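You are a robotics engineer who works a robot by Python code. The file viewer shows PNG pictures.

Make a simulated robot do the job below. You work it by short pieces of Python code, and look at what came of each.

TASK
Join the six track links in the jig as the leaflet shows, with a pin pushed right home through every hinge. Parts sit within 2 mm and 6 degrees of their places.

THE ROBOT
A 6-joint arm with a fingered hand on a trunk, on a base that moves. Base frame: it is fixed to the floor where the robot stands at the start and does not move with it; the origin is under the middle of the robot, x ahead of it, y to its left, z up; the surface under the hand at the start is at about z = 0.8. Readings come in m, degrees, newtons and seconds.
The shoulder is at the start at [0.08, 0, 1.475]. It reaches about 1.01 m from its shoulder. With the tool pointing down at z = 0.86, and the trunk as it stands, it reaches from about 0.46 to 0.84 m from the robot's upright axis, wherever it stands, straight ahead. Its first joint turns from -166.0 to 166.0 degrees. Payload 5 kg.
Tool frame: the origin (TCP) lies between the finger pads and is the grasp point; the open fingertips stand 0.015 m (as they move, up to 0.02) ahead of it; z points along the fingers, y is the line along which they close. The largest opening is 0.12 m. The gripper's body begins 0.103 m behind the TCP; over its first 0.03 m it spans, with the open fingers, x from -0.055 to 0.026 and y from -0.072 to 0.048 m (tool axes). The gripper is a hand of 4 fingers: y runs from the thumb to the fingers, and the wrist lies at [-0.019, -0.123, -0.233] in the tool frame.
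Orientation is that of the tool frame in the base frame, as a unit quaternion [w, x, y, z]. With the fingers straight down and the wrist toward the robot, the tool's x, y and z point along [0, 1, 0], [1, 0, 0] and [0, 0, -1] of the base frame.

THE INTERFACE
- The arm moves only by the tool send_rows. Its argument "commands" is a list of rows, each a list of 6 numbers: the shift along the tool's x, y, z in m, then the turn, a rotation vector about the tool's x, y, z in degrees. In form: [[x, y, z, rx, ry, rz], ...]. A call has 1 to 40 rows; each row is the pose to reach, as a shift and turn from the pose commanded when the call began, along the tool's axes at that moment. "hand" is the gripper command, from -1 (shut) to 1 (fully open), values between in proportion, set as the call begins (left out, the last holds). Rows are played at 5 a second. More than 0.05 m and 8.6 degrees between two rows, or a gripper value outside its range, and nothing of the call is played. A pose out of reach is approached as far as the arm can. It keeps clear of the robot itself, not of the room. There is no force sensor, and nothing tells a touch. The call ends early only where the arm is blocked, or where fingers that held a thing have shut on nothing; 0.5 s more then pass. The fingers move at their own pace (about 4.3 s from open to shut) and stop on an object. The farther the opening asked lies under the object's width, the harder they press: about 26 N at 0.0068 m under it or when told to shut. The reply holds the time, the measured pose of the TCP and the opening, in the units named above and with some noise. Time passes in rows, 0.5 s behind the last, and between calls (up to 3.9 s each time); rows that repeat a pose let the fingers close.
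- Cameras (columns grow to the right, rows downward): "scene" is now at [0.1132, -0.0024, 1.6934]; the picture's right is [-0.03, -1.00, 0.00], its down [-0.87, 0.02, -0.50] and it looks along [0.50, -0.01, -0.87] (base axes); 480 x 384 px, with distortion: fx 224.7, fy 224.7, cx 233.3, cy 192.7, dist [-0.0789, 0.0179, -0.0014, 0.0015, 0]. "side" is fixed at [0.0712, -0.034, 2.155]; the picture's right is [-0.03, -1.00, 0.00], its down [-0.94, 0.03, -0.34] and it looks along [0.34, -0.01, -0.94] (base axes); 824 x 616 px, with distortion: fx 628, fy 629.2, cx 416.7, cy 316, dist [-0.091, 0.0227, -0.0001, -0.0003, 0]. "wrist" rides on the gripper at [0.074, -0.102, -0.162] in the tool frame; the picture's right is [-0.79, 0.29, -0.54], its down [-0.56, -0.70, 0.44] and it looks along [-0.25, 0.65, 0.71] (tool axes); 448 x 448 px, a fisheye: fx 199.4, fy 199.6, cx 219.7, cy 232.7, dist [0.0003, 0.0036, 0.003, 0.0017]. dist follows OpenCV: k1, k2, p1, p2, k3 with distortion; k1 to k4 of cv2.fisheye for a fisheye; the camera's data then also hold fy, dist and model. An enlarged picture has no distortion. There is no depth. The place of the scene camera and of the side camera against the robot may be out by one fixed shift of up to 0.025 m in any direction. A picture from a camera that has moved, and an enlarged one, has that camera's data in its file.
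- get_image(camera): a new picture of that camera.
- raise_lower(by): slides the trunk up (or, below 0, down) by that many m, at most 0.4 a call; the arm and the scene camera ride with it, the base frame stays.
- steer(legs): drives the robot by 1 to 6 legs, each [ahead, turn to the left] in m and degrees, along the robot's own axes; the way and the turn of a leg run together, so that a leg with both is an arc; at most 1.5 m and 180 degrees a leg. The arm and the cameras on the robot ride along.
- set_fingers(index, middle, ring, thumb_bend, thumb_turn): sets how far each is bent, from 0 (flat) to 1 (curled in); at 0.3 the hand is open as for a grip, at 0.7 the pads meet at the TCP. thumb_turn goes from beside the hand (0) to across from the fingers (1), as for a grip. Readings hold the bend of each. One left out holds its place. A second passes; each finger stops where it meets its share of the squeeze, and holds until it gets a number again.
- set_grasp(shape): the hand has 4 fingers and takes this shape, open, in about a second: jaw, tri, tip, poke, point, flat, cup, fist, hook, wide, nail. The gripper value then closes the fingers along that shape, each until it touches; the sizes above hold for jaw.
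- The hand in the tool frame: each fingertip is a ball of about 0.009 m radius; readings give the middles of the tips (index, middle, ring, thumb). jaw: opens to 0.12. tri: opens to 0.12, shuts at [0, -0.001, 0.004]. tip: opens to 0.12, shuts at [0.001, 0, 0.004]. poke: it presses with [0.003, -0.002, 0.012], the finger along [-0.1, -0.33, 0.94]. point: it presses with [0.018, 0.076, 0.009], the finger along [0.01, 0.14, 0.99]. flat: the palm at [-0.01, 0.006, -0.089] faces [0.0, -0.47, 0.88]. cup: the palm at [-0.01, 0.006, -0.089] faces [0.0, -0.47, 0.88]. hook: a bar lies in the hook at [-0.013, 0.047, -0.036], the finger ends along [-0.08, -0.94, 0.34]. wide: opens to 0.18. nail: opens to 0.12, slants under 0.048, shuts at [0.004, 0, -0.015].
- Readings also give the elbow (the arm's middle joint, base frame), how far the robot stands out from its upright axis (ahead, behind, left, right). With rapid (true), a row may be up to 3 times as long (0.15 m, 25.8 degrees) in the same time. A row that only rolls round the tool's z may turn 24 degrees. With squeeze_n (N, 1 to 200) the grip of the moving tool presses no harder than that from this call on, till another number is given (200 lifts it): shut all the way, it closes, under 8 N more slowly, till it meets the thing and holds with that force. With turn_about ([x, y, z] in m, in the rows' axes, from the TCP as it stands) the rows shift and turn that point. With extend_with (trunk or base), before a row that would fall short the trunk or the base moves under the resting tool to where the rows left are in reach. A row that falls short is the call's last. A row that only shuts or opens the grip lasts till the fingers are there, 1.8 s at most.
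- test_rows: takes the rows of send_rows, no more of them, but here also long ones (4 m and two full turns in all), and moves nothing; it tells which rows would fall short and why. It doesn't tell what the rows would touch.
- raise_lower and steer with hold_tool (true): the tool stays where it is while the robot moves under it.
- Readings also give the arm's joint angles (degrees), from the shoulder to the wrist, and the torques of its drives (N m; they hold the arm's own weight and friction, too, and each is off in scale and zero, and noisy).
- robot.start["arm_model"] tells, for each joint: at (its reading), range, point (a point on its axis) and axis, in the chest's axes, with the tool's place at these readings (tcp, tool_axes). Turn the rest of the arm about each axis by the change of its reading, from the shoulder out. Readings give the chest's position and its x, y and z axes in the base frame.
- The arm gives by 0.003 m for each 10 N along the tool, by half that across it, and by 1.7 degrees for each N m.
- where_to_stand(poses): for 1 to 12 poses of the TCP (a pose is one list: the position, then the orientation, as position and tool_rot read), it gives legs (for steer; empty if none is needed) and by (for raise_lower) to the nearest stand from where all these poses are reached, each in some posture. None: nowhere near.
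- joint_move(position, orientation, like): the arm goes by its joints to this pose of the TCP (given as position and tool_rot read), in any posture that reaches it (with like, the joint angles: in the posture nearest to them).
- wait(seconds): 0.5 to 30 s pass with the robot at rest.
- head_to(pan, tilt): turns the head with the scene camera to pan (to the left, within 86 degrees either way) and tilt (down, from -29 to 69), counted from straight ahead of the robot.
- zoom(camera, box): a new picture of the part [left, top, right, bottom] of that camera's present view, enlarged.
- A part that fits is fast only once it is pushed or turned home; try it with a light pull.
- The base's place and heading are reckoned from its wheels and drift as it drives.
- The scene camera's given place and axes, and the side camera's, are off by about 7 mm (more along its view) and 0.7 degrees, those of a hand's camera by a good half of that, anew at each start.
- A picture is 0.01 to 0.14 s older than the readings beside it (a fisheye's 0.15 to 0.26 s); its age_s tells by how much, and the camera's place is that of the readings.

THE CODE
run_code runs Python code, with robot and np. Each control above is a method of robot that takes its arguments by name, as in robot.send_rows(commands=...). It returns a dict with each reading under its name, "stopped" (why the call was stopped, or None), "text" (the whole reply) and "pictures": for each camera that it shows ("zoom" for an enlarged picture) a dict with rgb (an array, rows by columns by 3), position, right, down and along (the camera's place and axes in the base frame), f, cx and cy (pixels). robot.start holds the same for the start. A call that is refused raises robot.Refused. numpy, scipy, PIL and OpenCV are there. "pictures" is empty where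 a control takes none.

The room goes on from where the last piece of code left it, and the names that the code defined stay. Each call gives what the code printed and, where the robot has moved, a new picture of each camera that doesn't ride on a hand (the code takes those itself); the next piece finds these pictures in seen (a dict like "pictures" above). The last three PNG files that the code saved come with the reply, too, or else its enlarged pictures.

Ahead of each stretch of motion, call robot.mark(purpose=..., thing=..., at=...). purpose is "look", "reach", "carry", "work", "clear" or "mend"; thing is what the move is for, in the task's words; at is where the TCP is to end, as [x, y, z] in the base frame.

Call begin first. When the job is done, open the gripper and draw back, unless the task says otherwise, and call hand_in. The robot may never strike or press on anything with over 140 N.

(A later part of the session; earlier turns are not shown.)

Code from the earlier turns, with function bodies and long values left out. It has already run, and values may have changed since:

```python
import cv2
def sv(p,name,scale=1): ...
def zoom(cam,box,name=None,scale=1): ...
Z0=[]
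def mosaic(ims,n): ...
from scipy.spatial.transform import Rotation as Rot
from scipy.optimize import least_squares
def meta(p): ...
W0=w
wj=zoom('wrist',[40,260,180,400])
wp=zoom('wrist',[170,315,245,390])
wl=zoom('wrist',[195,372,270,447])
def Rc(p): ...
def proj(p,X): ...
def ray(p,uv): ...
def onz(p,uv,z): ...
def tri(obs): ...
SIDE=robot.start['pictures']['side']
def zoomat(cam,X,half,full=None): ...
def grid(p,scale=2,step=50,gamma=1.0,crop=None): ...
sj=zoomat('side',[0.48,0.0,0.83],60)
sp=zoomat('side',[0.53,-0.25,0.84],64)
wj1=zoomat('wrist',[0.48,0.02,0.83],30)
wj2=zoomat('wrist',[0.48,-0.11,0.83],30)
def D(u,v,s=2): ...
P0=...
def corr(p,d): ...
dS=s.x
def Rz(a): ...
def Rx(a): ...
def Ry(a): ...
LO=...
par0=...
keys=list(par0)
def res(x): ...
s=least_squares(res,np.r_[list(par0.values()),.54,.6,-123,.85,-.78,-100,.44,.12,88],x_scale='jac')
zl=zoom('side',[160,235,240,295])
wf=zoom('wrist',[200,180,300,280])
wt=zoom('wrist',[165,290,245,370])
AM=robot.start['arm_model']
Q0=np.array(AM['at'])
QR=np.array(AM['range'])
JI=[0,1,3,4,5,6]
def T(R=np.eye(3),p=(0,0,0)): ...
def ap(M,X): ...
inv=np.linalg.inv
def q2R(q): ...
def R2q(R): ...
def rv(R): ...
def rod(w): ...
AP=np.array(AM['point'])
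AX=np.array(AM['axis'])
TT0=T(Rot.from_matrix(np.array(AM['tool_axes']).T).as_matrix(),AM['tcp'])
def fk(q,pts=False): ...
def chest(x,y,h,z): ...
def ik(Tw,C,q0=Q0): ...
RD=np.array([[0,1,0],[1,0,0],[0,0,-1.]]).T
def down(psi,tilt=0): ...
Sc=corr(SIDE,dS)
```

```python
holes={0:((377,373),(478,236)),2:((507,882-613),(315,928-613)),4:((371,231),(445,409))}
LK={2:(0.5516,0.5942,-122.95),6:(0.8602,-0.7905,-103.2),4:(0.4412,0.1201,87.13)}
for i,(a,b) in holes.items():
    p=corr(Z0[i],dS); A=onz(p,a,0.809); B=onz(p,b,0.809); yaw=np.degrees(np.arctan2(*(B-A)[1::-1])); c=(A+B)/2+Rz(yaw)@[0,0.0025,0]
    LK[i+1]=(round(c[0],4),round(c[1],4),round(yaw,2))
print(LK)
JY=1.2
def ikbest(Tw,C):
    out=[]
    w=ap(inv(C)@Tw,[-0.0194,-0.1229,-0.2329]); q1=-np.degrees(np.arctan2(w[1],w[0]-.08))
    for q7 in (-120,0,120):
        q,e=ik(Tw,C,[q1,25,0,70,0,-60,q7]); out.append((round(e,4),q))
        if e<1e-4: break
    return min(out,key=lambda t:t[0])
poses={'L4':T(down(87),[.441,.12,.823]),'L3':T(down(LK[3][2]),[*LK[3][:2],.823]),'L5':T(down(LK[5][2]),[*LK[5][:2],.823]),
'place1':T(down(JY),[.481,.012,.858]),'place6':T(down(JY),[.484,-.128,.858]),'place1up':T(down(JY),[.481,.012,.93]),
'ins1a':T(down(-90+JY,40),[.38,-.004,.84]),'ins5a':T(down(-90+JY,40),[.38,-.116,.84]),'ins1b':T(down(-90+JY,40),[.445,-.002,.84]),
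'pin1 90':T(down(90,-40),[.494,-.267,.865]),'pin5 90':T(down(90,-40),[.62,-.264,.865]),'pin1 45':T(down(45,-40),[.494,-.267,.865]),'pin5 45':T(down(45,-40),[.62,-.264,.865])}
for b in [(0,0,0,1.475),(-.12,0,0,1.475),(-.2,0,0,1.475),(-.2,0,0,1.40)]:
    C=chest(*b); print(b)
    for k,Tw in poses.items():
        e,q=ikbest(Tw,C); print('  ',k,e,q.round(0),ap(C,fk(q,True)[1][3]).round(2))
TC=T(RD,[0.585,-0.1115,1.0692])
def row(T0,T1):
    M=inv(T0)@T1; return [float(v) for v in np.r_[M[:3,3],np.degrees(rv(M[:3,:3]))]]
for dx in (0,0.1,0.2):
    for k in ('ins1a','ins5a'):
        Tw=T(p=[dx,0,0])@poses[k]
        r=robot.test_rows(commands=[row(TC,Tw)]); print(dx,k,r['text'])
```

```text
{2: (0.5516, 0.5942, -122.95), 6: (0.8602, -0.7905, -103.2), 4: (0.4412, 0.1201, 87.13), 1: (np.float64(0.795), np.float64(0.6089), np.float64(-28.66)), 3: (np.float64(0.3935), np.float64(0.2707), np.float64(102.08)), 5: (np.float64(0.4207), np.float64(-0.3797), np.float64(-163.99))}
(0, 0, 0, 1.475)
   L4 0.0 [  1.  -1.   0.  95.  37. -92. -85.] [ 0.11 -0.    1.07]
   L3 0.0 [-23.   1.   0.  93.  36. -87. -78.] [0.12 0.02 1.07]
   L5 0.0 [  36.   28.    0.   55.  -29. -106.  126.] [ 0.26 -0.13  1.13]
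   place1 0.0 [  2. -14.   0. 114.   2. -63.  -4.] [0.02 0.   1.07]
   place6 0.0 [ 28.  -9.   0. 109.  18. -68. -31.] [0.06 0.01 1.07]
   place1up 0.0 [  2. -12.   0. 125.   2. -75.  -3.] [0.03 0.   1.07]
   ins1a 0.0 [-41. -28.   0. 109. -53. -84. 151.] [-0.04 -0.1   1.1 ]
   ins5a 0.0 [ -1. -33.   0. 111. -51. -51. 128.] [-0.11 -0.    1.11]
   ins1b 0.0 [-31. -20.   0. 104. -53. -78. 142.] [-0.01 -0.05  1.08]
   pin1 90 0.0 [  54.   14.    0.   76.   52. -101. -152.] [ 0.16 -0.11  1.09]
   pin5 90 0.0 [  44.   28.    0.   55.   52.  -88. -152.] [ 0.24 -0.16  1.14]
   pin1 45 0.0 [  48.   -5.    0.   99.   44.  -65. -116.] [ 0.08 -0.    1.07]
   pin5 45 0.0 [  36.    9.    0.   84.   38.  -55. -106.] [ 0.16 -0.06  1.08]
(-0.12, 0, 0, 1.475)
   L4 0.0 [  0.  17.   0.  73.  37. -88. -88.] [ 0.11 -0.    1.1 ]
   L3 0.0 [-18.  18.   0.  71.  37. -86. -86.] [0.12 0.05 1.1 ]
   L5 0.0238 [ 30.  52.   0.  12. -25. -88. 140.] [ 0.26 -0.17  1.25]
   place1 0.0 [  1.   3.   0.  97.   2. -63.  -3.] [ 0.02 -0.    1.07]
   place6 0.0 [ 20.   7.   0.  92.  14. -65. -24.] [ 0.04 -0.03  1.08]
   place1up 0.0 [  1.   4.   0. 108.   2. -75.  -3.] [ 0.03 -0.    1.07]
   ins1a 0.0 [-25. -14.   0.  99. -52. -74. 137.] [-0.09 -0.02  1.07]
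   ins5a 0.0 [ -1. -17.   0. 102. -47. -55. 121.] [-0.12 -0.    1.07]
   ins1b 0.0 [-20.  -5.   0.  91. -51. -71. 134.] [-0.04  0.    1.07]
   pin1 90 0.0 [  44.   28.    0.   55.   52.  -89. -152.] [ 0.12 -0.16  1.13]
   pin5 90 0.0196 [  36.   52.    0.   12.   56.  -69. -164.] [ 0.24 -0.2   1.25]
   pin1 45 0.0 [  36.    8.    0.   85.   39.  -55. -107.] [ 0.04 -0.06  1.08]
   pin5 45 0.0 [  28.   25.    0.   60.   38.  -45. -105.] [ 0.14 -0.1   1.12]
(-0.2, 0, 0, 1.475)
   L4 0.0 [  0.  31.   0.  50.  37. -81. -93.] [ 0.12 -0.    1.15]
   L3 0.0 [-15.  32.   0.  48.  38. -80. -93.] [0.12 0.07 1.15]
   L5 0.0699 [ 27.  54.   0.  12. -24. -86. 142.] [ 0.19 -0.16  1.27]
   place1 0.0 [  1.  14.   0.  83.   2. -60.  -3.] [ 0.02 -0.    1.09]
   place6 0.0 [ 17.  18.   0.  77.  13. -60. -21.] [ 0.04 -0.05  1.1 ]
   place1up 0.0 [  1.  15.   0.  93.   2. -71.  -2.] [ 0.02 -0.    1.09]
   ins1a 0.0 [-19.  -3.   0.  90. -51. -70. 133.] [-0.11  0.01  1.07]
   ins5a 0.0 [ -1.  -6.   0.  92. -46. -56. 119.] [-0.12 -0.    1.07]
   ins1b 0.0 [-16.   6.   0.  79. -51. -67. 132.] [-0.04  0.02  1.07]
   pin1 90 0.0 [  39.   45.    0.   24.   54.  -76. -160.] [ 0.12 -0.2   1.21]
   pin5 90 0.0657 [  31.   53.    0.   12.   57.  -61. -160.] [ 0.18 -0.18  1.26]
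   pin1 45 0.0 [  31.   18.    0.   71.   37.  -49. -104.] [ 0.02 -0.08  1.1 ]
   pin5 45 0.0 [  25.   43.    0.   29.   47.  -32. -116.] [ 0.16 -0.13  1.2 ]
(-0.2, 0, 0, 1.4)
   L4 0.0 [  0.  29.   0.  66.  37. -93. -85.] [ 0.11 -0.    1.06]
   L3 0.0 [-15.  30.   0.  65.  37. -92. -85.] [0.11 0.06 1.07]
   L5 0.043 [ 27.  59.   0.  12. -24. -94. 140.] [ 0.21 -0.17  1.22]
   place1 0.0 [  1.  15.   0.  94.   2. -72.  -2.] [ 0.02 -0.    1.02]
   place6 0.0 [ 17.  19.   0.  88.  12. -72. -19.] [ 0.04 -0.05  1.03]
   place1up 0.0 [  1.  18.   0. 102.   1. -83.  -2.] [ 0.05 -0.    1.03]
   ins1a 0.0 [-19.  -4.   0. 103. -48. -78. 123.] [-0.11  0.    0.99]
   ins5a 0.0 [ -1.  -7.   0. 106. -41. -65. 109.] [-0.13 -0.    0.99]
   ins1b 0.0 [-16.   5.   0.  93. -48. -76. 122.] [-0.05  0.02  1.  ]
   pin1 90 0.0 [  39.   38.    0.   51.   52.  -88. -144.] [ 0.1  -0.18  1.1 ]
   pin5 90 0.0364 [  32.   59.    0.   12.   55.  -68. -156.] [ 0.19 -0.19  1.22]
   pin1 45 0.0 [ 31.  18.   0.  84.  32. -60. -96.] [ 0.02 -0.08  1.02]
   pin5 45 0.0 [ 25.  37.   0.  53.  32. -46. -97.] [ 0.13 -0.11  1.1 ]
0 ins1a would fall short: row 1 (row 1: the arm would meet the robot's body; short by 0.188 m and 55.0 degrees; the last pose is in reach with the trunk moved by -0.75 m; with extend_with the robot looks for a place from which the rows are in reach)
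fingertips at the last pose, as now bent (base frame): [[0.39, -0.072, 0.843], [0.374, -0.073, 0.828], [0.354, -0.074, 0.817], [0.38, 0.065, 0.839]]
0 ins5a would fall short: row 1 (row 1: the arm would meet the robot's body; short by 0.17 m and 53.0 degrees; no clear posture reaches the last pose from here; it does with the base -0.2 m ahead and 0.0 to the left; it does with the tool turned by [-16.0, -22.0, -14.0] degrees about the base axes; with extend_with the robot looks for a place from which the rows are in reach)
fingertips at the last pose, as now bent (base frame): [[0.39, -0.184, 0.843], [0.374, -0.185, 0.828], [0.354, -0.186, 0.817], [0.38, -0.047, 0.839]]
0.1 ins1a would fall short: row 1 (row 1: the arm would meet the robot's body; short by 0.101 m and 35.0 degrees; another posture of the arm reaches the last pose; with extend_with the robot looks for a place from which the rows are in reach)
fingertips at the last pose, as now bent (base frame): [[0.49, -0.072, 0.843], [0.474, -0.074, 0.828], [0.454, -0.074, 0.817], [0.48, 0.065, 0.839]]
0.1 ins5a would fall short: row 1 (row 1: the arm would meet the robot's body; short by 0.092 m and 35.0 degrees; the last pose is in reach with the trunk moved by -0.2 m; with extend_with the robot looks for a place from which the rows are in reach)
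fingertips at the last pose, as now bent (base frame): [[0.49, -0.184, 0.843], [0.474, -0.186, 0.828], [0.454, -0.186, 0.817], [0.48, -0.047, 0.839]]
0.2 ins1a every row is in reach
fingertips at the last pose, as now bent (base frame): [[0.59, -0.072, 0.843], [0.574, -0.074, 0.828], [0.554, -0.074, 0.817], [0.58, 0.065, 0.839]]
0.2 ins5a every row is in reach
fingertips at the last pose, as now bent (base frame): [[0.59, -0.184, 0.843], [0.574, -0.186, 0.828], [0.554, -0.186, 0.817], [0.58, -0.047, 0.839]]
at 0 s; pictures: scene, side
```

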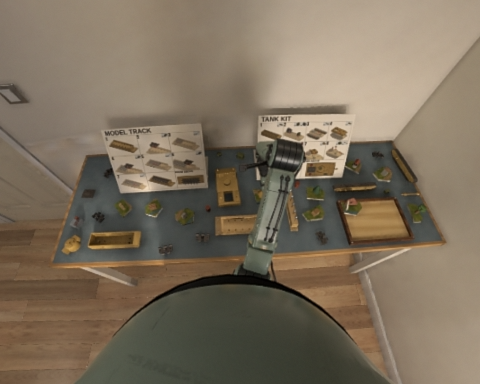

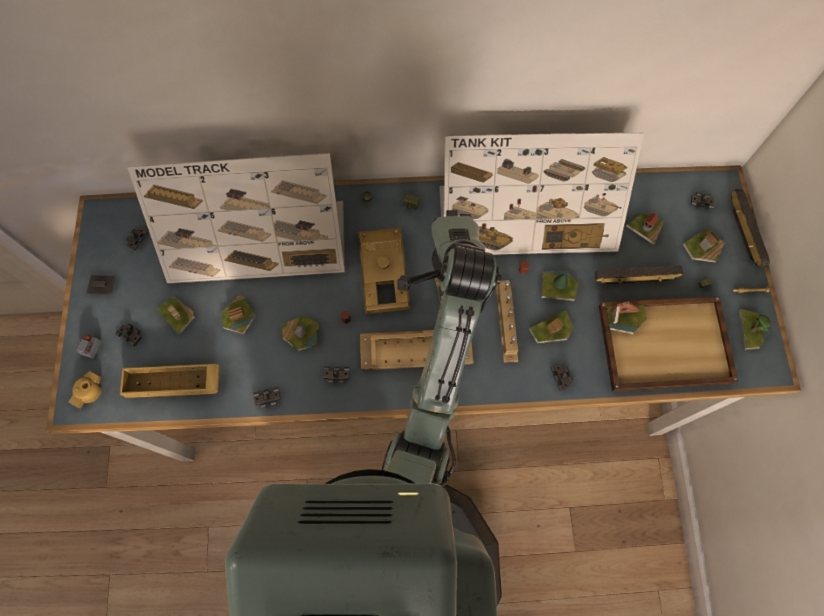

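```python
lib=r'''
from scipy.ndimage import map_coordinates, gaussian_filter
from scipy.spatial import ConvexHull
class Mo:
    # model in mm
    def __init__(s,cam,occ=True): s.P=[]; s.Tn=[]; s.H=[]; s.cam=np.asarray(cam,float); s.occ=occ; s.W=[]
    def add(s,P,Tn,w=1): s.P.append(P); s.Tn.append(Tn); s.W.append(np.full(len(P),float(w)))
    def line(s,a,b,n,w=1):
        a=np.array(a,float); b=np.array(b,float); t=(np.arange(n)+1)/(n+1)
        s.add(a+t[:,None]*(b-a),np.tile((b-a)/np.linalg.norm(b-a),(n,1)),w)
    def circ(s,c,ax,r,n,a0=0,a1=360,w=1):
        u=np.eye(3)[(ax+1)%3]; v=np.eye(3)[(ax+2)%3]; t=np.radians(a0+(a1-a0)*(np.arange(n)+.5)/n)[:,None]
        s.add(np.array(c)+r*(np.cos(t)*u+np.sin(t)*v),-np.sin(t)*u+np.cos(t)*v,w)
    def sil(s,c0,ax,L,r,n,r1=None,w=1):
        e=np.eye(3)[ax]; c0=np.array(c0,float); d=s.cam-c0; h=d@e; d=d-h*e; D=np.linalg.norm(d); d/=D; m=np.cross(e,d)
        if r1 is None: r1=r
        c=np.clip((r+(r1-r)*h/L)/D,-.999,.999)
        for sg in (1,-1):
            o=c*d+sg*np.sqrt(1-c*c)*m; s.line(c0+r*o,c0+r1*o+L*e,n,w)
    def ball(s,c,r,n,w=1):
        d=s.cam-c; D=np.linalg.norm(d); d=d/D; u=np.cross(d,[1,0,0]); u/=np.linalg.norm(u); v=np.cross(d,u)
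        t=(2*np.pi*np.arange(n)/n)[:,None]; k=r/D
        s.add(c+r*k*d+r*np.sqrt(1-k*k)*(np.cos(t)*u+np.sin(t)*v),-np.sin(t)*u+np.cos(t)*v,w)
    def obox(s,lo,hi):
        if s.occ: s.H.append(np.c_[np.r_[np.eye(3),-np.eye(3)],np.r_[-np.array(hi,float),lo]])
    def ohull(s,pts):
        if s.occ: s.H.append(ConvexHull(np.array(pts,float)).equations)
    def ocyl(s,c0,ax,L,r):
        if not s.occ: return
        u=np.eye(3)[(ax+1)%3]; v=np.eye(3)[(ax+2)%3]; e=np.eye(3)[ax]; t=(2*np.pi*np.arange(24)/24)[:,None]; N=np.cos(t)*u+np.sin(t)*v; c0=np.array(c0,float)
        s.H.append(np.r_[np.c_[N,-(N@c0+r*.99)],[np.r_[e,-(e@c0+L)]],[np.r_[-e,e@c0]]])
    def rect(s,x0,x1,y0,y1,z,nx,ny,w=1):
        s.line([x0,y0,z],[x1,y0,z],nx,w); s.line([x0,y1,z],[x1,y1,z],nx,w); s.line([x0,y0,z],[x0,y1,z],ny,w); s.line([x1,y0,z],[x1,y1,z],ny,w)
    def done(s): s.P=np.vstack(s.P); s.Tn=np.vstack(s.Tn); s.W=np.concatenate(s.W); return s
    def hidden(s,P,eps=0.12):
        d=s.cam-P; hid=np.zeros(len(P),bool)
        for H in s.H:
            a=P@H[:,:3].T+H[:,3]+eps; b=d@H[:,:3].T; b=np.where(abs(b)<1e-9,1e-9,b); t=-a/b
            t0=np.maximum(np.where(b<0,t,-9).max(1),0); t1=np.minimum(np.where(b>0,t,9).min(1),1); hid|=t0<t1
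        return hid
LP=dict(ha=21,hb=-2.5,zt=8,L=28,w=8.4,k=14,zk=5,rk=5,k1=5.45,k2=5.75,k3=16.65,k4=16.95,hx=6,hy=6,zs=20,tx=2.4,ty=3,zh=28,rh=3.1,rb=2.3)
def link(cam,par=None,occ=True):
    g={**LP,**(par or {})}; m=Mo(cam,occ); L,w,zt,k,zk,rk=[g[n] for n in('L','w','zt','k','zk','rk')]
    m.obox([-L,-w,0],[L,w,zt])
    kn=[(-L,-g['k4'],-1),(-g['k1'],g['k1'],-1),(g['k4'],L,-1),(-g['k3'],-g['k2'],1),(g['k2'],g['k3'],1)]
    for a,b,sg in kn:
        m.ocyl([a,sg*k,zk],0,b-a,rk); m.obox([a,min(0,sg*k),1],[b,max(0,sg*k),zt]); m.sil([a,sg*k,zk],0,b-a,rk,8)
        for x in (a,b):
            m.circ([x,sg*k,zk],0,rk,16,*((-110,125) if sg>0 else (55,290))); m.circ([x,sg*k,zk],0,g['rb'],8,w=.5)
    for z in (0,zt):
        ww=1 if z else .5
        for a,b,sg in [(-g['k4'],-g['k1'],-1),(g['k1'],g['k4'],-1),(-L,-g['k3'],1),(-g['k2'],g['k2'],1),(g['k3'],L,1)]: m.line([a,sg*w,z],[b,sg*w,z],8,ww)
        for x in (-L,L): m.line([x,-w,z],[x,w,z],12,ww)
    for sg in (1,-1):
        m.circ([sg*g['ha'],g['hb'],zt],2,g['rh'],20); m.line([sg*L,w,0],[sg*L,w,zt],5)
    hx,hy,tx,ty,zs,zh=[g[n] for n in('hx','hy','tx','ty','zs','zh')]; pts=[]
    for a in (1,-1):
        for b in (1,-1):
            m.line([a*hx,b*hy,zt],[a*hx,b*hy,zs],7,.7); m.line([a*hx,b*hy,zs],[a*tx,b*ty,zh],5,.7); pts+=[[a*hx,b*hy,1],[a*hx,b*hy,zs],[a*tx,b*ty,zh]]
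    m.rect(-tx,tx,-ty,ty,zh,3,3,.7); m.rect(-hx,hx,-hy,hy,zt,7,7,.5); m.ohull(pts)
    return m.done()
JP=dict(xn=-28,xi=28.5,xo=36.5,yi=89.8,yo=97.8,hs=7,hb=9,bx=53.5,by=123.8,bz=-26,tz=-34,pr=2.55,ph=5,pa=21,pb=-2.5,pit=28)
def jig(cam,par=None,occ=True):
    g={**JP,**(par or {})}; m=Mo(cam,occ); xn,xi,xo,yi,yo,hs,hb,bx,by,bz,tz=[g[n] for n in 'xn xi xo yi yo hs hb bx by bz tz'.split()]
    m.obox([xn,-by,tz],[bx,by,bz]); m.obox([xn,-yo,tz],[xo,yo,0]); m.obox([xi,-yo,-1],[xo,yo,hb])
    m.rect(xi,xo,-yo,yo,hb,4,60); m.line([xn,-yi,0],[xn,yi,0],60); m.line([xi,-yi,0],[xi,yi,0],30,.5); m.line([bx,-by,bz],[bx,by,bz],70); m.rect(xn,bx,-by,by,tz,15,50,.5)
    for sg in (1,-1):
        m.obox([xn,min(sg*yi,sg*yo),-1],[xo,max(sg*yi,sg*yo),hs])
        m.line([xn,sg*yi,hs],[xi,sg*yi,hs],20); m.line([xn,sg*yo,hs],[xi,sg*yo,hs],20); m.line([xn,sg*yi,hs],[xn,sg*yo,hs],4)
        m.line([xn,sg*by,bz],[bx,sg*by,bz],35); m.line([xn,sg*yo,bz],[xn,sg*by,bz],10); m.line([xn,sg*yo,bz],[xn,sg*yo,hs],10); m.line([xo,sg*yo,bz],[xo,sg*yo,hb],10)
        for i in range(6):
            c=[sg*g['pa'],g['pit']*(2.5-i)+g['pb'],0]; m.ocyl(c,2,g['ph'],g['pr']); m.circ(c,2,g['pr'],12); m.sil(c,2,g['ph'],g['pr'],3)
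    return m.done()
def feat(p):
    if '_f' not in p: p['_f']=gaussian_filter(np.log(p['rgb'].astype(np.float32)+12),(0.8,0.8,0))
    return p['_f']
def samp(F,uv): return np.stack([map_coordinates(F[...,c],[uv[...,1],uv[...,0]],order=1,mode='nearest') for c in range(F.shape[2])],-1)
def segdist(P,C,a,b):
    # least distance from rays P->C to the segment a-b
    d=C-P; d/=np.linalg.norm(d,axis=1,keepdims=True); out=np.full(len(P),9.)
    for t in np.linspace(0,1,14):
        v=a+t*(b-a)-P; s=np.maximum((v*d).sum(1),0); out=np.minimum(out,np.linalg.norm(v-s[:,None]*d,axis=1))
    return out
def visible(p,fn,M,par=None,others=()):
    m=fn(ap(inv(M),p['position'])*1000,par); vis=~m.hidden(m.P); X=ap(M,m.P/1000)
    for f2,M2 in others:
        m2=f2(ap(inv(M2),p['position'])*1000); vis&=~m2.hidden(ap(inv(M2),X)*1000)
    for a,b,r in p.get('caps',[]): vis&=segdist(X,p['position'],a,b)>r
    uv=proj(p,X); t=proj(p,X+1e-4*m.Tn@M[:3,:3].T)-uv; t/=np.linalg.norm(t,axis=1,keepdims=True)+1e-12
    h,w=p['rgb'].shape[:2]; vis&=(uv[:,0]>4)&(uv[:,0]<w-5)&(uv[:,1]>4)&(uv[:,1]<h-5)&((X-p['position'])@p['along']>0)
    for poly in p.get('masks',[]):
        for i in np.where(vis)[0]:
            if cv2.pointPolygonTest(np.array(poly,np.float32),(float(uv[i,0]),float(uv[i,1])),False)>=0: vis[i]=False
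    return m,vis,uv,t
def match(p,fn,M,R,par=None,others=(),shift=(0,0),thr=0.012):
    m,vis,uv,t=visible(p,fn,M,par,others); idx=np.where(vis)[0]; uv=uv[idx]+shift; t=t[idx]; n=np.c_[-t[:,1],t[:,0]]
    if len(idx)==0: return idx,uv,n,np.zeros(0)
    s=np.arange(-R-1,R+1.01,.5); F=feat(p)
    pr=np.mean([samp(F,uv[:,None]+s[None,:,None]*n[:,None]+k*t[:,None]) for k in(-2,-1,0,1,2)],0)
    g=np.linalg.norm(pr[:,2:]-pr[:,:-2],axis=2)/1.73; s=s[1:-1]
    pk=np.zeros_like(g); pk[:,1:-1]=g[:,1:-1]*((g[:,1:-1]>=g[:,2:])&(g[:,1:-1]>=g[:,:-2]))
    j=np.clip((pk*np.exp(-.5*(s/(.7*R))**2)).argmax(1),1,len(s)-2); i=np.arange(len(j)); a,b,c=g[i,j-1],g[i,j],g[i,j+1]
    off=s[j]+.25*(a-c)/np.minimum(a-2*b+c,-1e-9); ok=pk[i,j]>thr
    return idx[ok],(uv+off[:,None]*n)[ok],n[ok],(m.W[idx]*np.clip(b/0.06,.2,1))[ok]
def coarse(p,fn,M,R,others=(),par=None):
    m,vis,uv,t=visible(p,fn,M,par,others); uv=np.round(uv[vis]).astype(int); t=t[vis]; F=gaussian_filter(feat(p),(1.3,1.3,0))
    gy,gx=np.gradient(F,axis=(0,1)); gx=np.pad(gx,((R,R),(R,R),(0,0))); gy=np.pad(gy,((R,R),(R,R),(0,0))); S=np.zeros((2*R+1,2*R+1))
    for (u,v),(a,b) in zip(uv,t):
        X=gx[v:v+2*R+1,u:u+2*R+1]; Y=gy[v:v+2*R+1,u:u+2*R+1]
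        S+=np.clip(np.linalg.norm(-b*X+a*Y,axis=2)-1.5*np.linalg.norm(a*X+b*Y,axis=2),0,.08)
    v,u=np.unravel_index(S.argmax(),S.shape); return np.array([u-R,v-R],float)
def eres(p,fn,M,mt,par=None):
    idx,q,n,w=mt; m=fn(ap(inv(M),p['position'])*1000,par,False)
    return ((proj(p,ap(M,m.P[idx]/1000))-q)*n).sum(1)*w
def rob(r,c=1.0): return np.sign(r)*c*np.sqrt(np.log1p((r/c)**2))
def dT(x): return T(rod(np.radians(x[3:6])),np.array(x[:3])/1000)
def fit(ps,fn,M0,sig=(5,5,5,3,3,3),others=(),Rs=(8,5,3,2.5),R0=0,free=(),par=None,pivot=(0,0,0),verbose=True,psig=2):
    if isinstance(ps,dict): ps=[ps]
    base={**{'link':LP,'jig':JP}.get(fn.__name__,globals().get('PP',{})),**(par or {})}
    x=np.zeros(6+len(free)); sg=np.r_[sig,[psig]*len(free)]; Pv=T(p=np.array(pivot)/1000)
    def un(x): x=x*sg; return M0@Pv@dT(x)@inv(Pv),{**(par or {}),**{k:base[k]+v for k,v in zip(free,x[6:])}}
    for it,R in enumerate(Rs):
        M,pa=un(x); mts=[match(p,fn,M,R,pa,others,coarse(p,fn,M,R0,others,pa) if (R0 and it==0) else (0,0)) for p in ps]
        def f(x):
            M,pa=un(x); return np.concatenate([rob(eres(p,fn,M,mt,pa),(30 if it==0 and R0 else R/3.5))*.5 for p,mt in zip(ps,mts)]+[x])
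        s=least_squares(f,x,max_nfev=25); x=s.x
    M,pa=un(x)
    if verbose:
        sd=np.sqrt(np.diag(inv(s.jac.T@s.jac)))*sg
        print(fn.__name__,'n',[len(m[0]) for m in mts],'med',[round(float(np.median(abs(eres(p,fn,M,mt,pa)/mt[3]))),2) for p,mt in zip(ps,mts)],'d',(x*sg)[:6].round(2),'sd',sd[:6].round(2))
        if free: print({k:(round(float(pa[k]),2),round(float(e),2)) for k,e in zip(free,sd[6:])})
    return (M,pa) if free else M
def over(p,objs,scale=2,gamma=.7,crop=None,auto=None):
    if auto is not None:
        u,v=proj(p,auto[0]); r=auto[1]; h,w=p['rgb'].shape[:2]; crop=(int(max(0,u-r)),int(max(0,v-r)),int(min(w,u+r)),int(min(h,v+r)))
    im=p['rgb']; x0=y0=0
    if crop: x0,y0,x1,y1=crop; im=im[y0:y1,x0:x1]
    im=cv2.resize((255*(im/255.)**gamma).astype(np.uint8),None,fx=scale,fy=scale,interpolation=cv2.INTER_CUBIC)
    cols=[(0,255,0),(255,60,60),(0,200,255),(255,255,0),(255,0,255)]
    for i,(fn,M) in enumerate(objs):
        m,vis,uv,t=visible(p,fn,M,None,[o for j,o in enumerate(objs) if j!=i])
        for u,v in uv[vis]: cv2.circle(im,(int(round(((u-x0+.5)*scale-.5)*16)),int(round(((v-y0+.5)*scale-.5)*16))),16,cols[i%5],-1,cv2.LINE_AA,4)
    return im
def pr(M): return 'p %s rpy %s'%((M[:3,3]*1000).round(2),Rot.from_matrix(M[:3,:3]).as_euler('xyz',degrees=True).round(2))
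'''
open('lib1.py','w').write(lib); exec(lib)
MJ=T(Rz(1.2),[0.4825,-0.0577,0.835])
a=corr(sj,dS); a['masks']=[[(715,0),(824,0),(824,613),(510,613),(575,520)]]
MJ,pa=fit([a,wj1,wj2],jig,MJ,(3,3,3,.3,.3,1),free='xn xi xo yi yo hs hb bx by bz tz pr'.split(),Rs=(6,4,3,2.5)); print(pr(MJ))
sv(over(a,[(jig,MJ)],3,crop=(150,170,680,480)),'a.png'); sv(mosaic([over(wj1,[(jig,MJ)]),over(wj2,[(jig,MJ)])],2),'b.png')
ML={}; ims=[]
for i in range(1,7):
    p=corr(Z0[i-1],dS); ML[i]=fit(p,link,T(Rz(LK[i][2]),[*LK[i][:2],0.801]),(3,3,.5,.1,.1,3)); print(i,pr(ML[i])); ims.append(over(p,[(link,ML[i])],1.8,auto=(ML[i][:3,3],160)))
sv(mosaic(ims,3),'c.png')
```

```text
jig n [414, 280, 362] med [0.31, 0.18, 0.26] d [-0.14  0.26  0.03 -0.14 -0.    0.02] sd [0.06 0.06 0.3  0.1  0.2  0.03]
{'xn': (-27.97, 0.08), 'xi': (28.28, 0.14), 'xo': (37.48, 0.14), 'yi': (89.21, 0.16), 'yo': (98.01, 0.13), 'hs': (6.85, 0.65), 'hb': (8.67, 0.52), 'bx': (54.42, 0.19), 'by': (124.08, 0.13), 'bz': (-25.49, 0.54), 'tz': (-32.6, 0.94), 'pr': (2.42, 0.05)}
p [482.36 -57.44 835.03] rpy [-0.14 -0.    1.22]
link n [378] med [0.83] d [ 0.06  0.1  -0.15 -0.03 -0.01 -0.39] sd [0.14 0.34 0.49 0.1  0.1  0.21]
1 p [795.1  608.96 800.85] rpy [ -0.03  -0.01 -29.05]
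link n [408] med [0.91] d [ 0.1  -0.07 -0.21  0.02 -0.03 -0.02] sd [0.29 0.06 0.49 0.1  0.1  0.15]
2 p [551.49 594.15 800.79] rpy [   0.02   -0.03 -122.97]
link n [408] med [0.65] d [ 0.06 -0.01 -0.19  0.01  0.02 -0.03] sd [0.1  0.14 0.49 0.1  0.1  0.13]
3 p [393.5  270.76 800.81] rpy [  0.01   0.02 102.05]
link n [418] med [0.69] d [ 0.03  0.16 -0.16 -0.    0.   -0.12] sd [0.08 0.14 0.49 0.1  0.1  0.13]
4 p [441.04 120.14 800.84] rpy [-0.    0.   87.01]
link n [395] med [0.72] d [-0.01  0.05 -0.08  0.    0.    0.14] sd [0.1  0.17 0.49 0.1  0.1  0.16]
5 p [ 420.73 -379.75  800.92] rpy [   0.      0.   -163.85]
link n [375] med [0.64] d [-0.28 -0.49  0.01 -0.01 -0.04 -0.28] sd [0.21 0.35 0.49 0.1  0.1  0.2 ]
6 p [ 859.78 -790.11  801.01] rpy [  -0.01   -0.04 -103.48]
at 0 s; pictures: a.png, b.png, c.png
```

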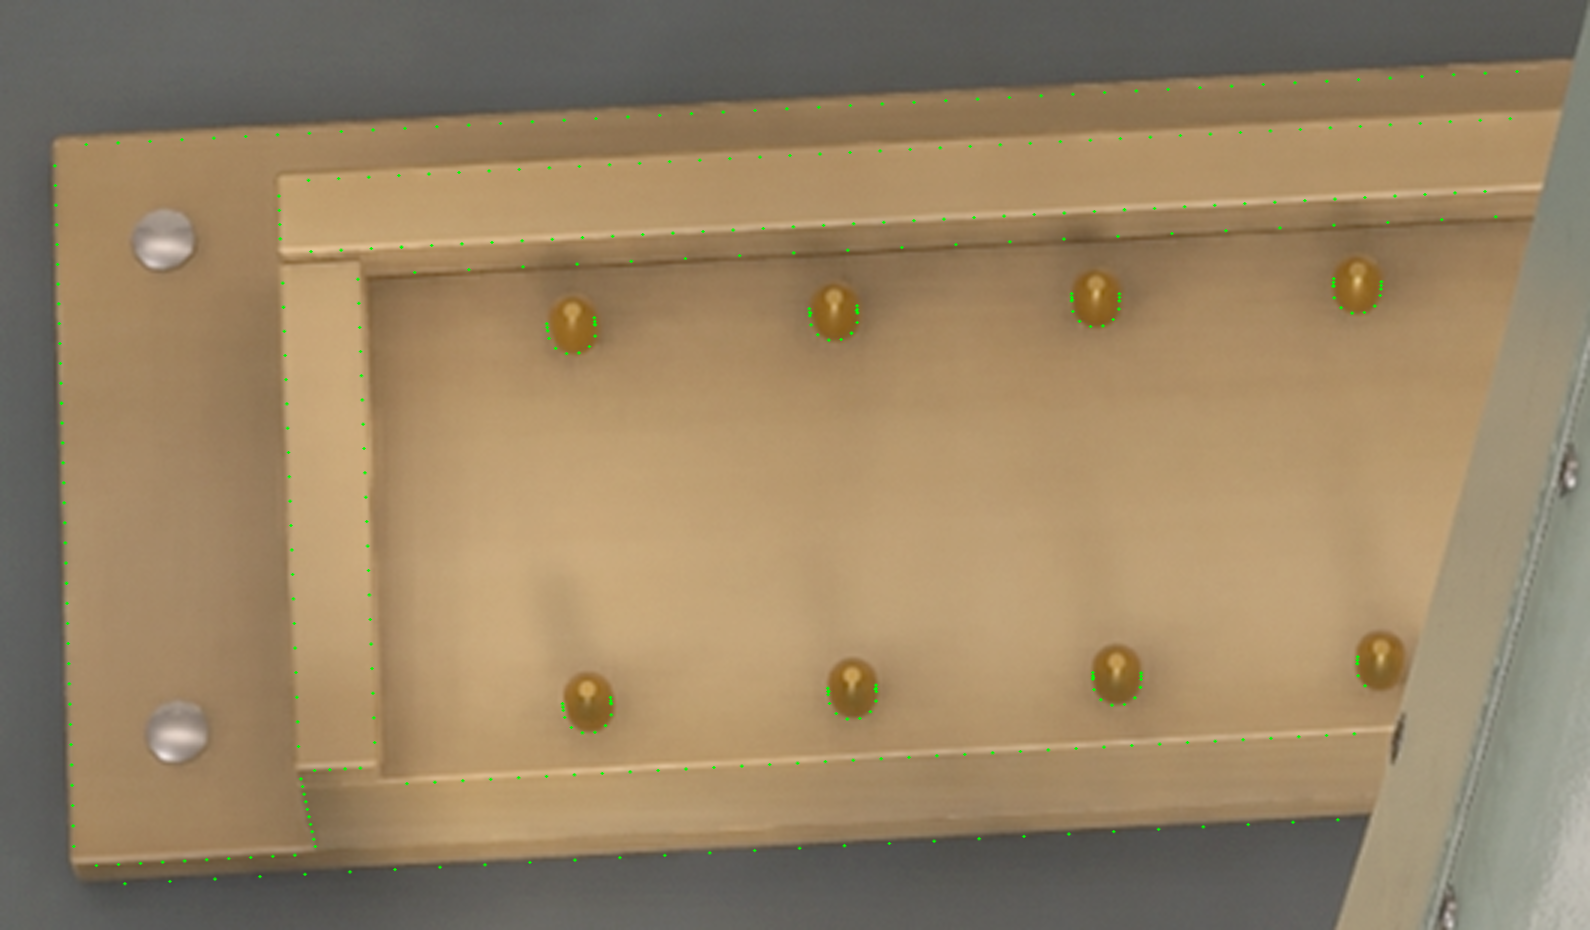

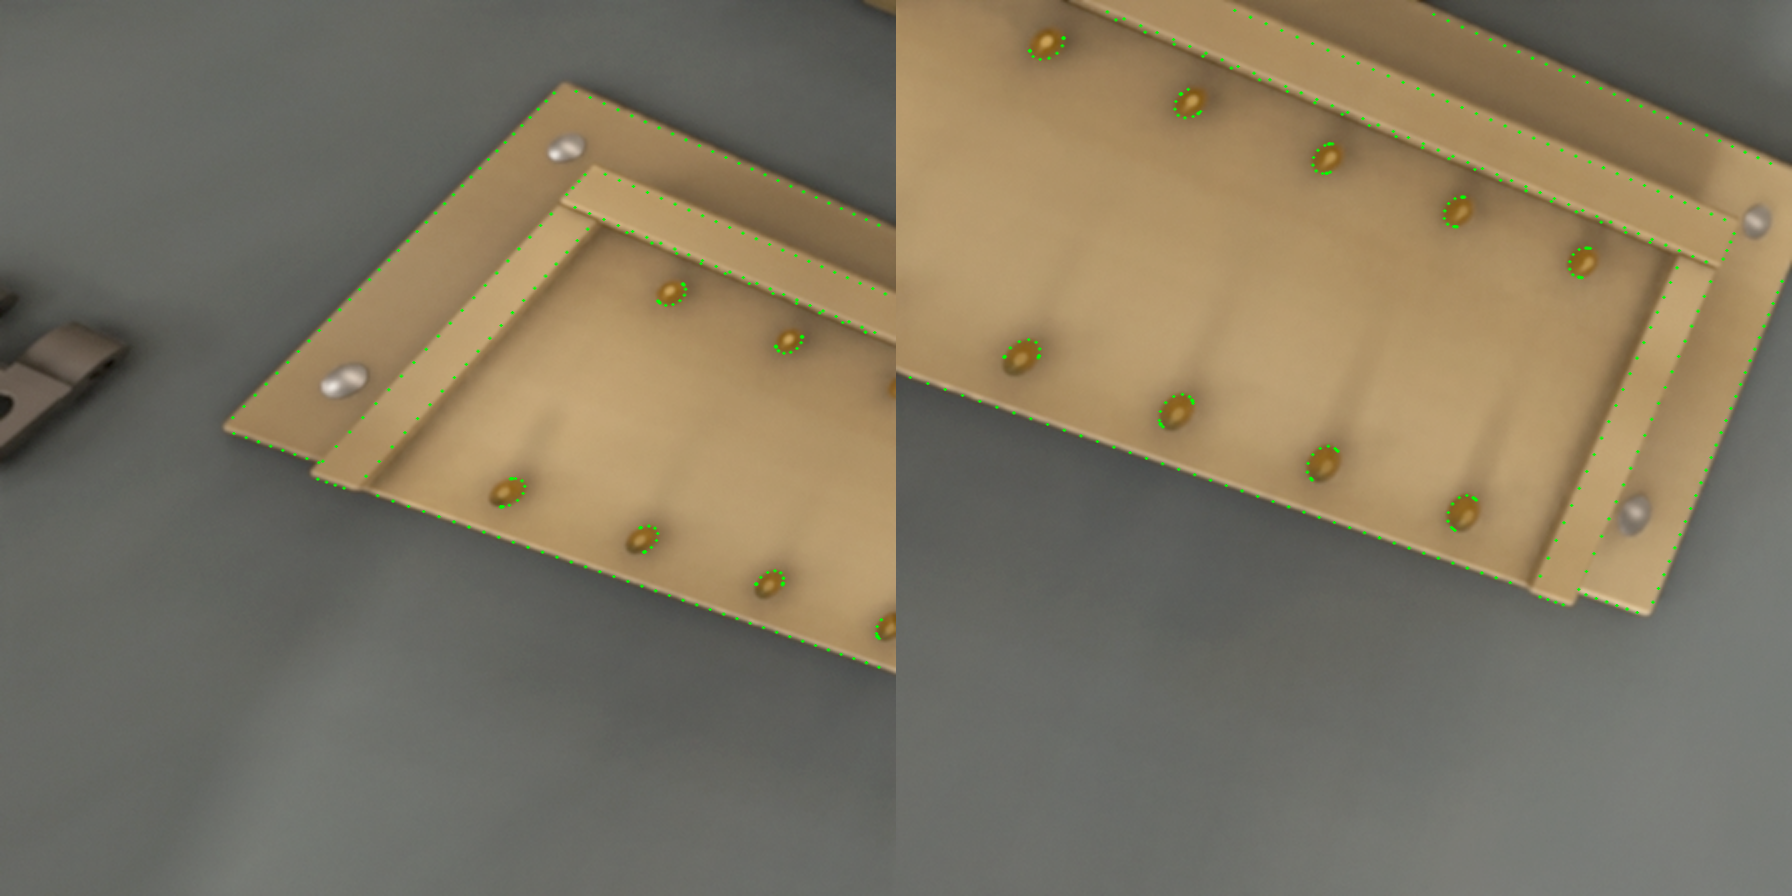

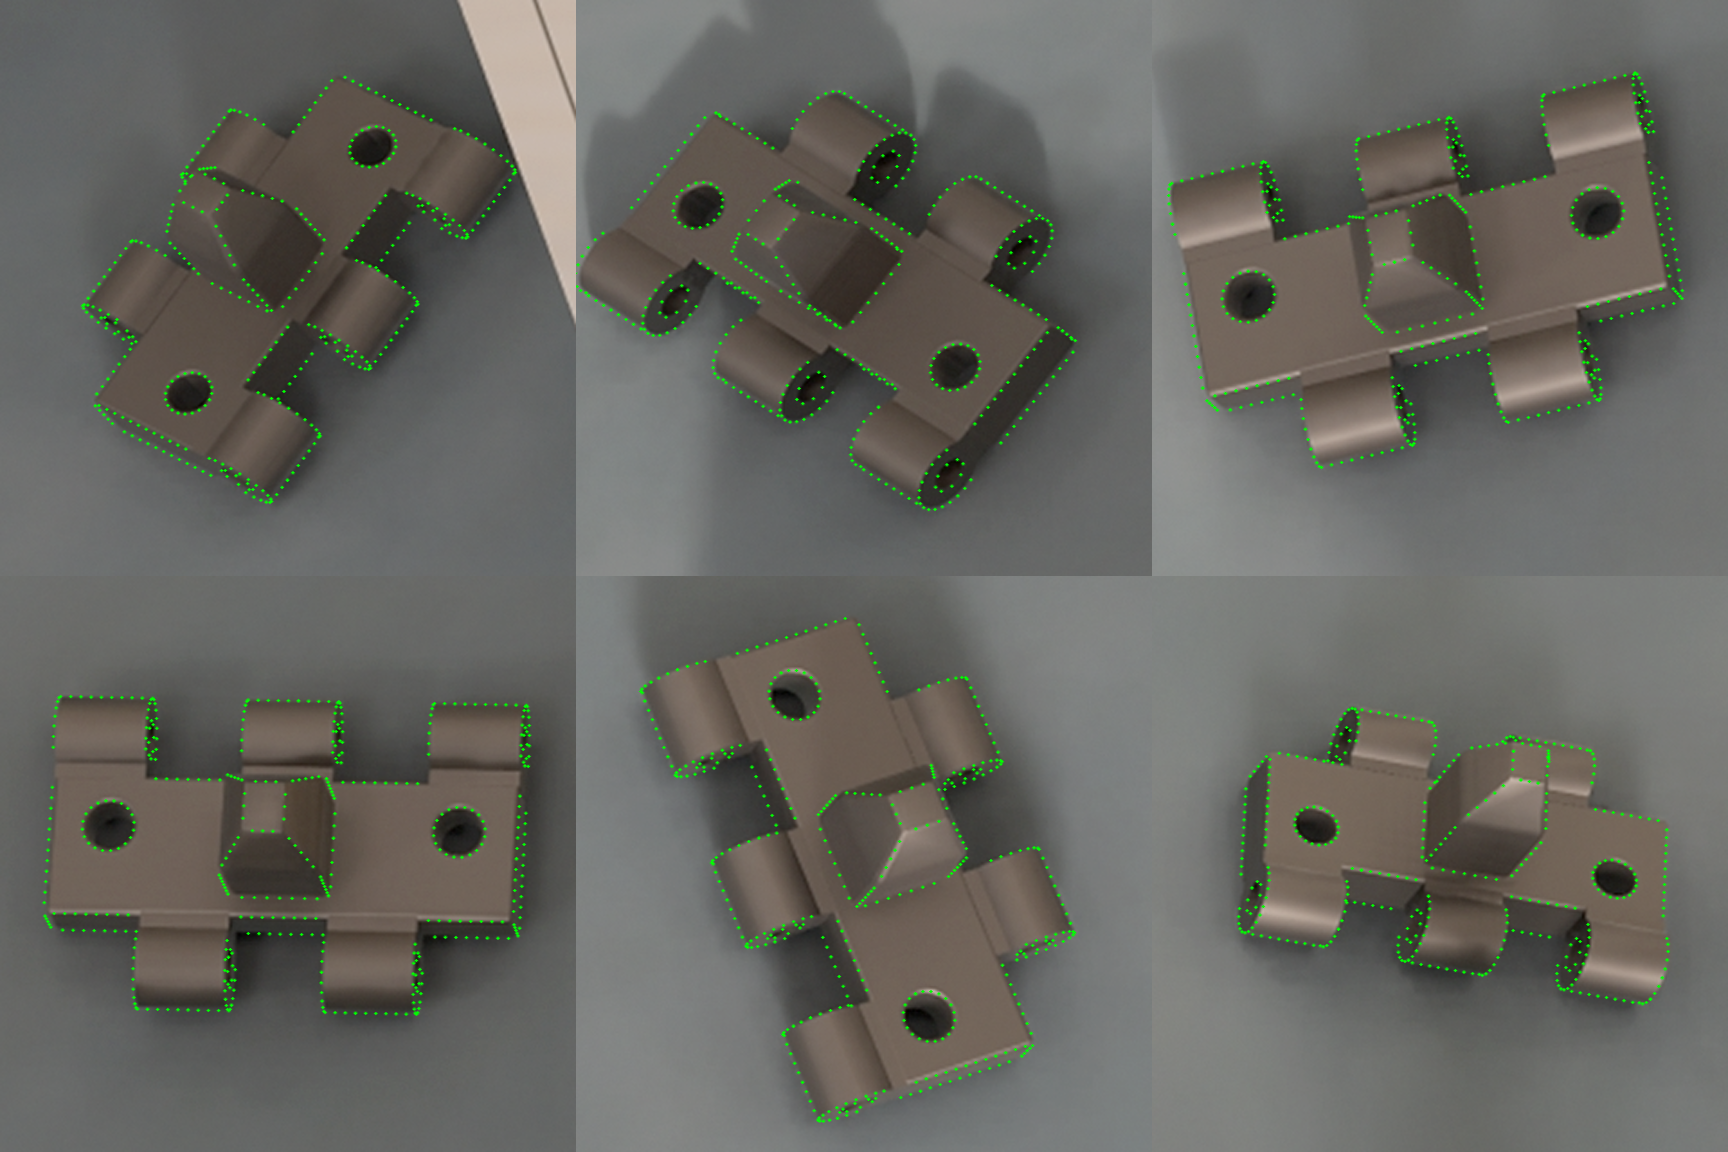

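```python
JP.update(xi=28.3,xo=37.4,yi=89.3,yo=98,hs=7,hb=9,bx=54.4,by=124,bz=-25.5,tz=-32.5,pr=2.45)
lib=r'''
LOG=[]
def pose(r): return T(q2R(r['tool_rot']),r['position'])
def interp(A,B,s): return T(A[:3,:3]@rod(s*rv(A[:3,:3].T@B[:3,:3])),A[:3,3]+s*(B[:3,3]-A[:3,3]))
def bez(Ts,s):
    Ts=list(Ts)
    while len(Ts)>1: Ts=[interp(a,b,s) for a,b in zip(Ts,Ts[1:])]
    return Ts[0]
def plan(Ts,v=0.04,w=7.5,blend=0.04,acc=3):
    # polyline through the poses with rounded corners, eased at both ends; v m and w degrees a row
    def cost(a,b): return max(np.linalg.norm(a[:3,3]-b[:3,3])/v,np.degrees(np.linalg.norm(rv(a[:3,:3].T@b[:3,:3])))/w)
    D=[Ts[0]]; cur=Ts[0]
    for i in range(1,len(Ts)):
        if i<len(Ts)-1:
            f0=min(.5,blend/v/max(cost(Ts[i-1],Ts[i]),1e-9)); f1=min(.5,blend/v/max(cost(Ts[i],Ts[i+1]),1e-9))
            a=interp(Ts[i],Ts[i-1],f0); b=interp(Ts[i],Ts[i+1],f1)
            D+=[interp(cur,a,s) for s in np.linspace(0,1,9)[1:]]+[bez([a,Ts[i],b],s) for s in np.linspace(0,1,11)[1:]]; cur=b
        else: D+=[interp(cur,Ts[i],s) for s in np.linspace(0,1,9)[1:]]
    c=np.r_[0,np.cumsum([cost(a,b)+1e-9 for a,b in zip(D,D[1:])])]; n=1
    while True:
        k=np.arange(n); sp=np.minimum(1,np.minimum(k+1,n-k)/acc)
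        if sp.sum()>=c[-1]: break
        n+=1
    out=[]
    for s in np.cumsum(sp)/sp.sum()*c[-1]:
        j=min(np.searchsorted(c,s),len(c)-1); out.append(interp(D[j-1],D[j],(s-c[j-1])/(c[j]-c[j-1])))
    return out
def report(r,Tt=None):
    global RDG
    RDG=r; LOG.append({k:v for k,v in r.items() if k not in('pictures',)})
    M=pose(r); s='t %.1f pos %s gap %.4f q %s'%(r['time_s'],np.array(r['position']),r['finger_gap'],r['joint angles'])
    if Tt is not None: s+='\n  err mm %s deg %s chest z %.4f'%(((M[:3,3]-Tt[:3,3])*1000).round(1),np.degrees(rv(M[:3,:3]@Tt[:3,:3].T)).round(2),r['chest position'][2])
    if r['stopped']: s+='\n  STOPPED '+str(r['stopped'])
    print(s)
def play(P,**kw):
    global TC
    for i in range(0,len(P),40):
        r=robot.send_rows(commands=[row(TC,p) for p in P[i:i+40]],**kw); kw.pop('hand',None)
        TC=P[i:i+40][-1].copy(); report(r,TC)
        if r['stopped']: print(r['text']); TC=pose(r); raise RuntimeError('stopped')
    return r
def go(*Ts,v=0.04,w=7.5,blend=0.04,acc=3,**kw): return play(plan([TC,*Ts],v,w,blend,acc),**kw)
def test(*Ts,**kw):
    P=plan([TC,*Ts],**kw); n=len(P); P=P if n<=40 else P[::-1][::-(-n//40)][::-1]
    r=robot.test_rows(commands=[row(TC,p) for p in P]); print(n,'rows:',r['text'].split('\n')[0]); return r['text'].startswith('every')
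def sh(M,x=0,y=0,z=0): return T(p=np.array([x,y,z])/1000)@M
def gap(mm): return mm/60.-1
def mark(p,t,M): robot.mark(purpose=p,thing=t,at=[float(v) for v in (M[:3,3] if np.ndim(M)==2 else M)])
def camT(p): return T(Rc(p),p['position'])
'''
open('lib2.py','w').write(lib); exec(lib)
ins=T(p=[.2,0,0])@poses['ins1a']; pk=T(p=[.2,0,0])@poses['pin1 45']
test(sh(pk,z=60),pk,sh(pk,z=70),sh(ins,z=60),ins)
print(inv(pose(robot.start))@camT(W0))
mark('reach','track link',[0.385,-0.111,1.069])
r=robot.steer(legs=[[-0.2,0]]); print(r['text']); report(r); print(r['pictures'].keys())
r=robot.set_grasp(shape='tip'); print(r['text']); report(r)
for i in range(3):
    g=robot.get_image(camera='wrist'); W1=g['pictures']['wrist']; print(g['text'],meta(W1))
sv(W1,'a.png',2)
```

```text
33 rows: every row is in reach
[[-0.7892 -0.5603 -0.2516  0.0736]
 [ 0.289  -0.7002  0.6529 -0.1015]
 [-0.5419  0.4425  0.7145 -0.1609]
 [ 0.      0.      0.      1.    ]]
time_s: 2.1
position: [0.3812, -0.1103, 1.0708]
tool_rot: [0.001, 0.706, 0.709, 0.001]
finger_gap: 0.1197
shape: jaw
bend: [0.3, 0.3, 0.3, 0.3, 0.97]
fingertips: [[0.0078, 0.0681, 0.0044], [-0.0141, 0.0692, 0.0049], [-0.0356, 0.0683, 0.0001], [-0.0002, -0.0704, 0.0019]]
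joint angles: [19.0, 14.1, 0.0, 121.0, 11.4, -99.4, -13.4]
joint torques: [-0.35, 16.34, 1.21, 9.62, 0.48, 1.28, 0.07]
elbow: [0.0073, -0.0432, 1.087]
trunk travel left (down, up): [-0.754, 0.086]
robot x, y, heading: [-0.2007, -0.0, 0.4]
stands out: [0.676, 0.296, 0.338, 0.338]
chest position: [-0.2028, -0.0011, 1.4746]
chest axes: [[1.0, 0.0032, 0.001], [-0.0032, 1.0, 0.0], [-0.001, 0.0, 1.0]]
head pan, tilt: [-1.5, 60.1]
t 2.1 pos [ 0.3812 -0.1103  1.0708] gap 0.1197 q [19.0, 14.1, 0.0, 121.0, 11.4, -99.4, -13.4]
dict_keys([])
time_s: 3.0
position: [0.3831, -0.1109, 1.0695]
tool_rot: [0.0, 0.706, 0.708, 0.0]
finger_gap: 0.1159
shape: tip
bend: [0.32, 0.9, 0.94, 0.3, 0.97]
fingertips: [[0.0006, 0.0637, 0.0056], [-0.0117, -0.0044, -0.0503], [-0.0333, -0.0084, -0.0629], [-0.0002, -0.0704, 0.0019]]
joint angles: [19.0, 14.1, 0.0, 121.1, 11.4, -99.4, -13.4]
joint torques: [-0.36, 16.96, 1.13, 9.38, 0.49, 1.18, 0.06]
elbow: [0.0073, -0.0432, 1.087]
trunk travel left (down, up): [-0.754, 0.086]
robot x, y, heading: [-0.2006, -0.0, 0.4]
stands out: [0.661, 0.296, 0.338, 0.338]
chest position: [-0.2017, -0.0002, 1.4751]
chest axes: [[1.0, 0.0032, 0.0], [-0.0032, 1.0, 0.0001], [0.0, 0.0, 1.0]]
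head pan, tilt: [-1.5, 60.1]
t 3.0 pos [ 0.3831 -0.1109  1.0695] gap 0.1159 q [19.0, 14.1, 0.0, 121.1, 11.4, -99.4, -13.4]
taken {'position': array([ 0.2807, -0.0368,  1.2306]), 'right': array([ 0.2923, -0.7884,  0.5414]), 'down': array([-0.6978, -0.5629, -0.443 ]), 'along': array([ 0.654 , -0.2482, -0.7146]), 'f': 199.4, 'cx': 219.7, 'cy': 232.7, 'fy': 199.6, 'dist': array([0.0003, 0.0036, 0.003 , 0.0017]), 'model': 'fisheye', 'age_s': 0.205}
taken {'position': array([ 0.2807, -0.0368,  1.2306]), 'right': array([ 0.2923, -0.7884,  0.5414]), 'down': array([-0.6978, -0.5629, -0.443 ]), 'along': array([ 0.654 , -0.2482, -0.7146]), 'f': 199.4, 'cx': 219.7, 'cy': 232.7, 'fy': 199.6, 'dist': array([0.0003, 0.0036, 0.003 , 0.0017]), 'model': 'fisheye', 'age_s': 0.205}
taken {'position': array([ 0.2807, -0.0368,  1.2306]), 'right': array([ 0.2923, -0.7884,  0.5414]), 'down': array([-0.6978, -0.5629, -0.443 ]), 'along': array([ 0.654 , -0.2482, -0.7146]), 'f': 199.4, 'cx': 219.7, 'cy': 232.7, 'fy': 199.6, 'dist': array([0.0003, 0.0036, 0.003 , 0.0017]), 'model': 'fisheye', 'age_s': 0.205}
at 3 s; pictures: scene, side, a.png
```

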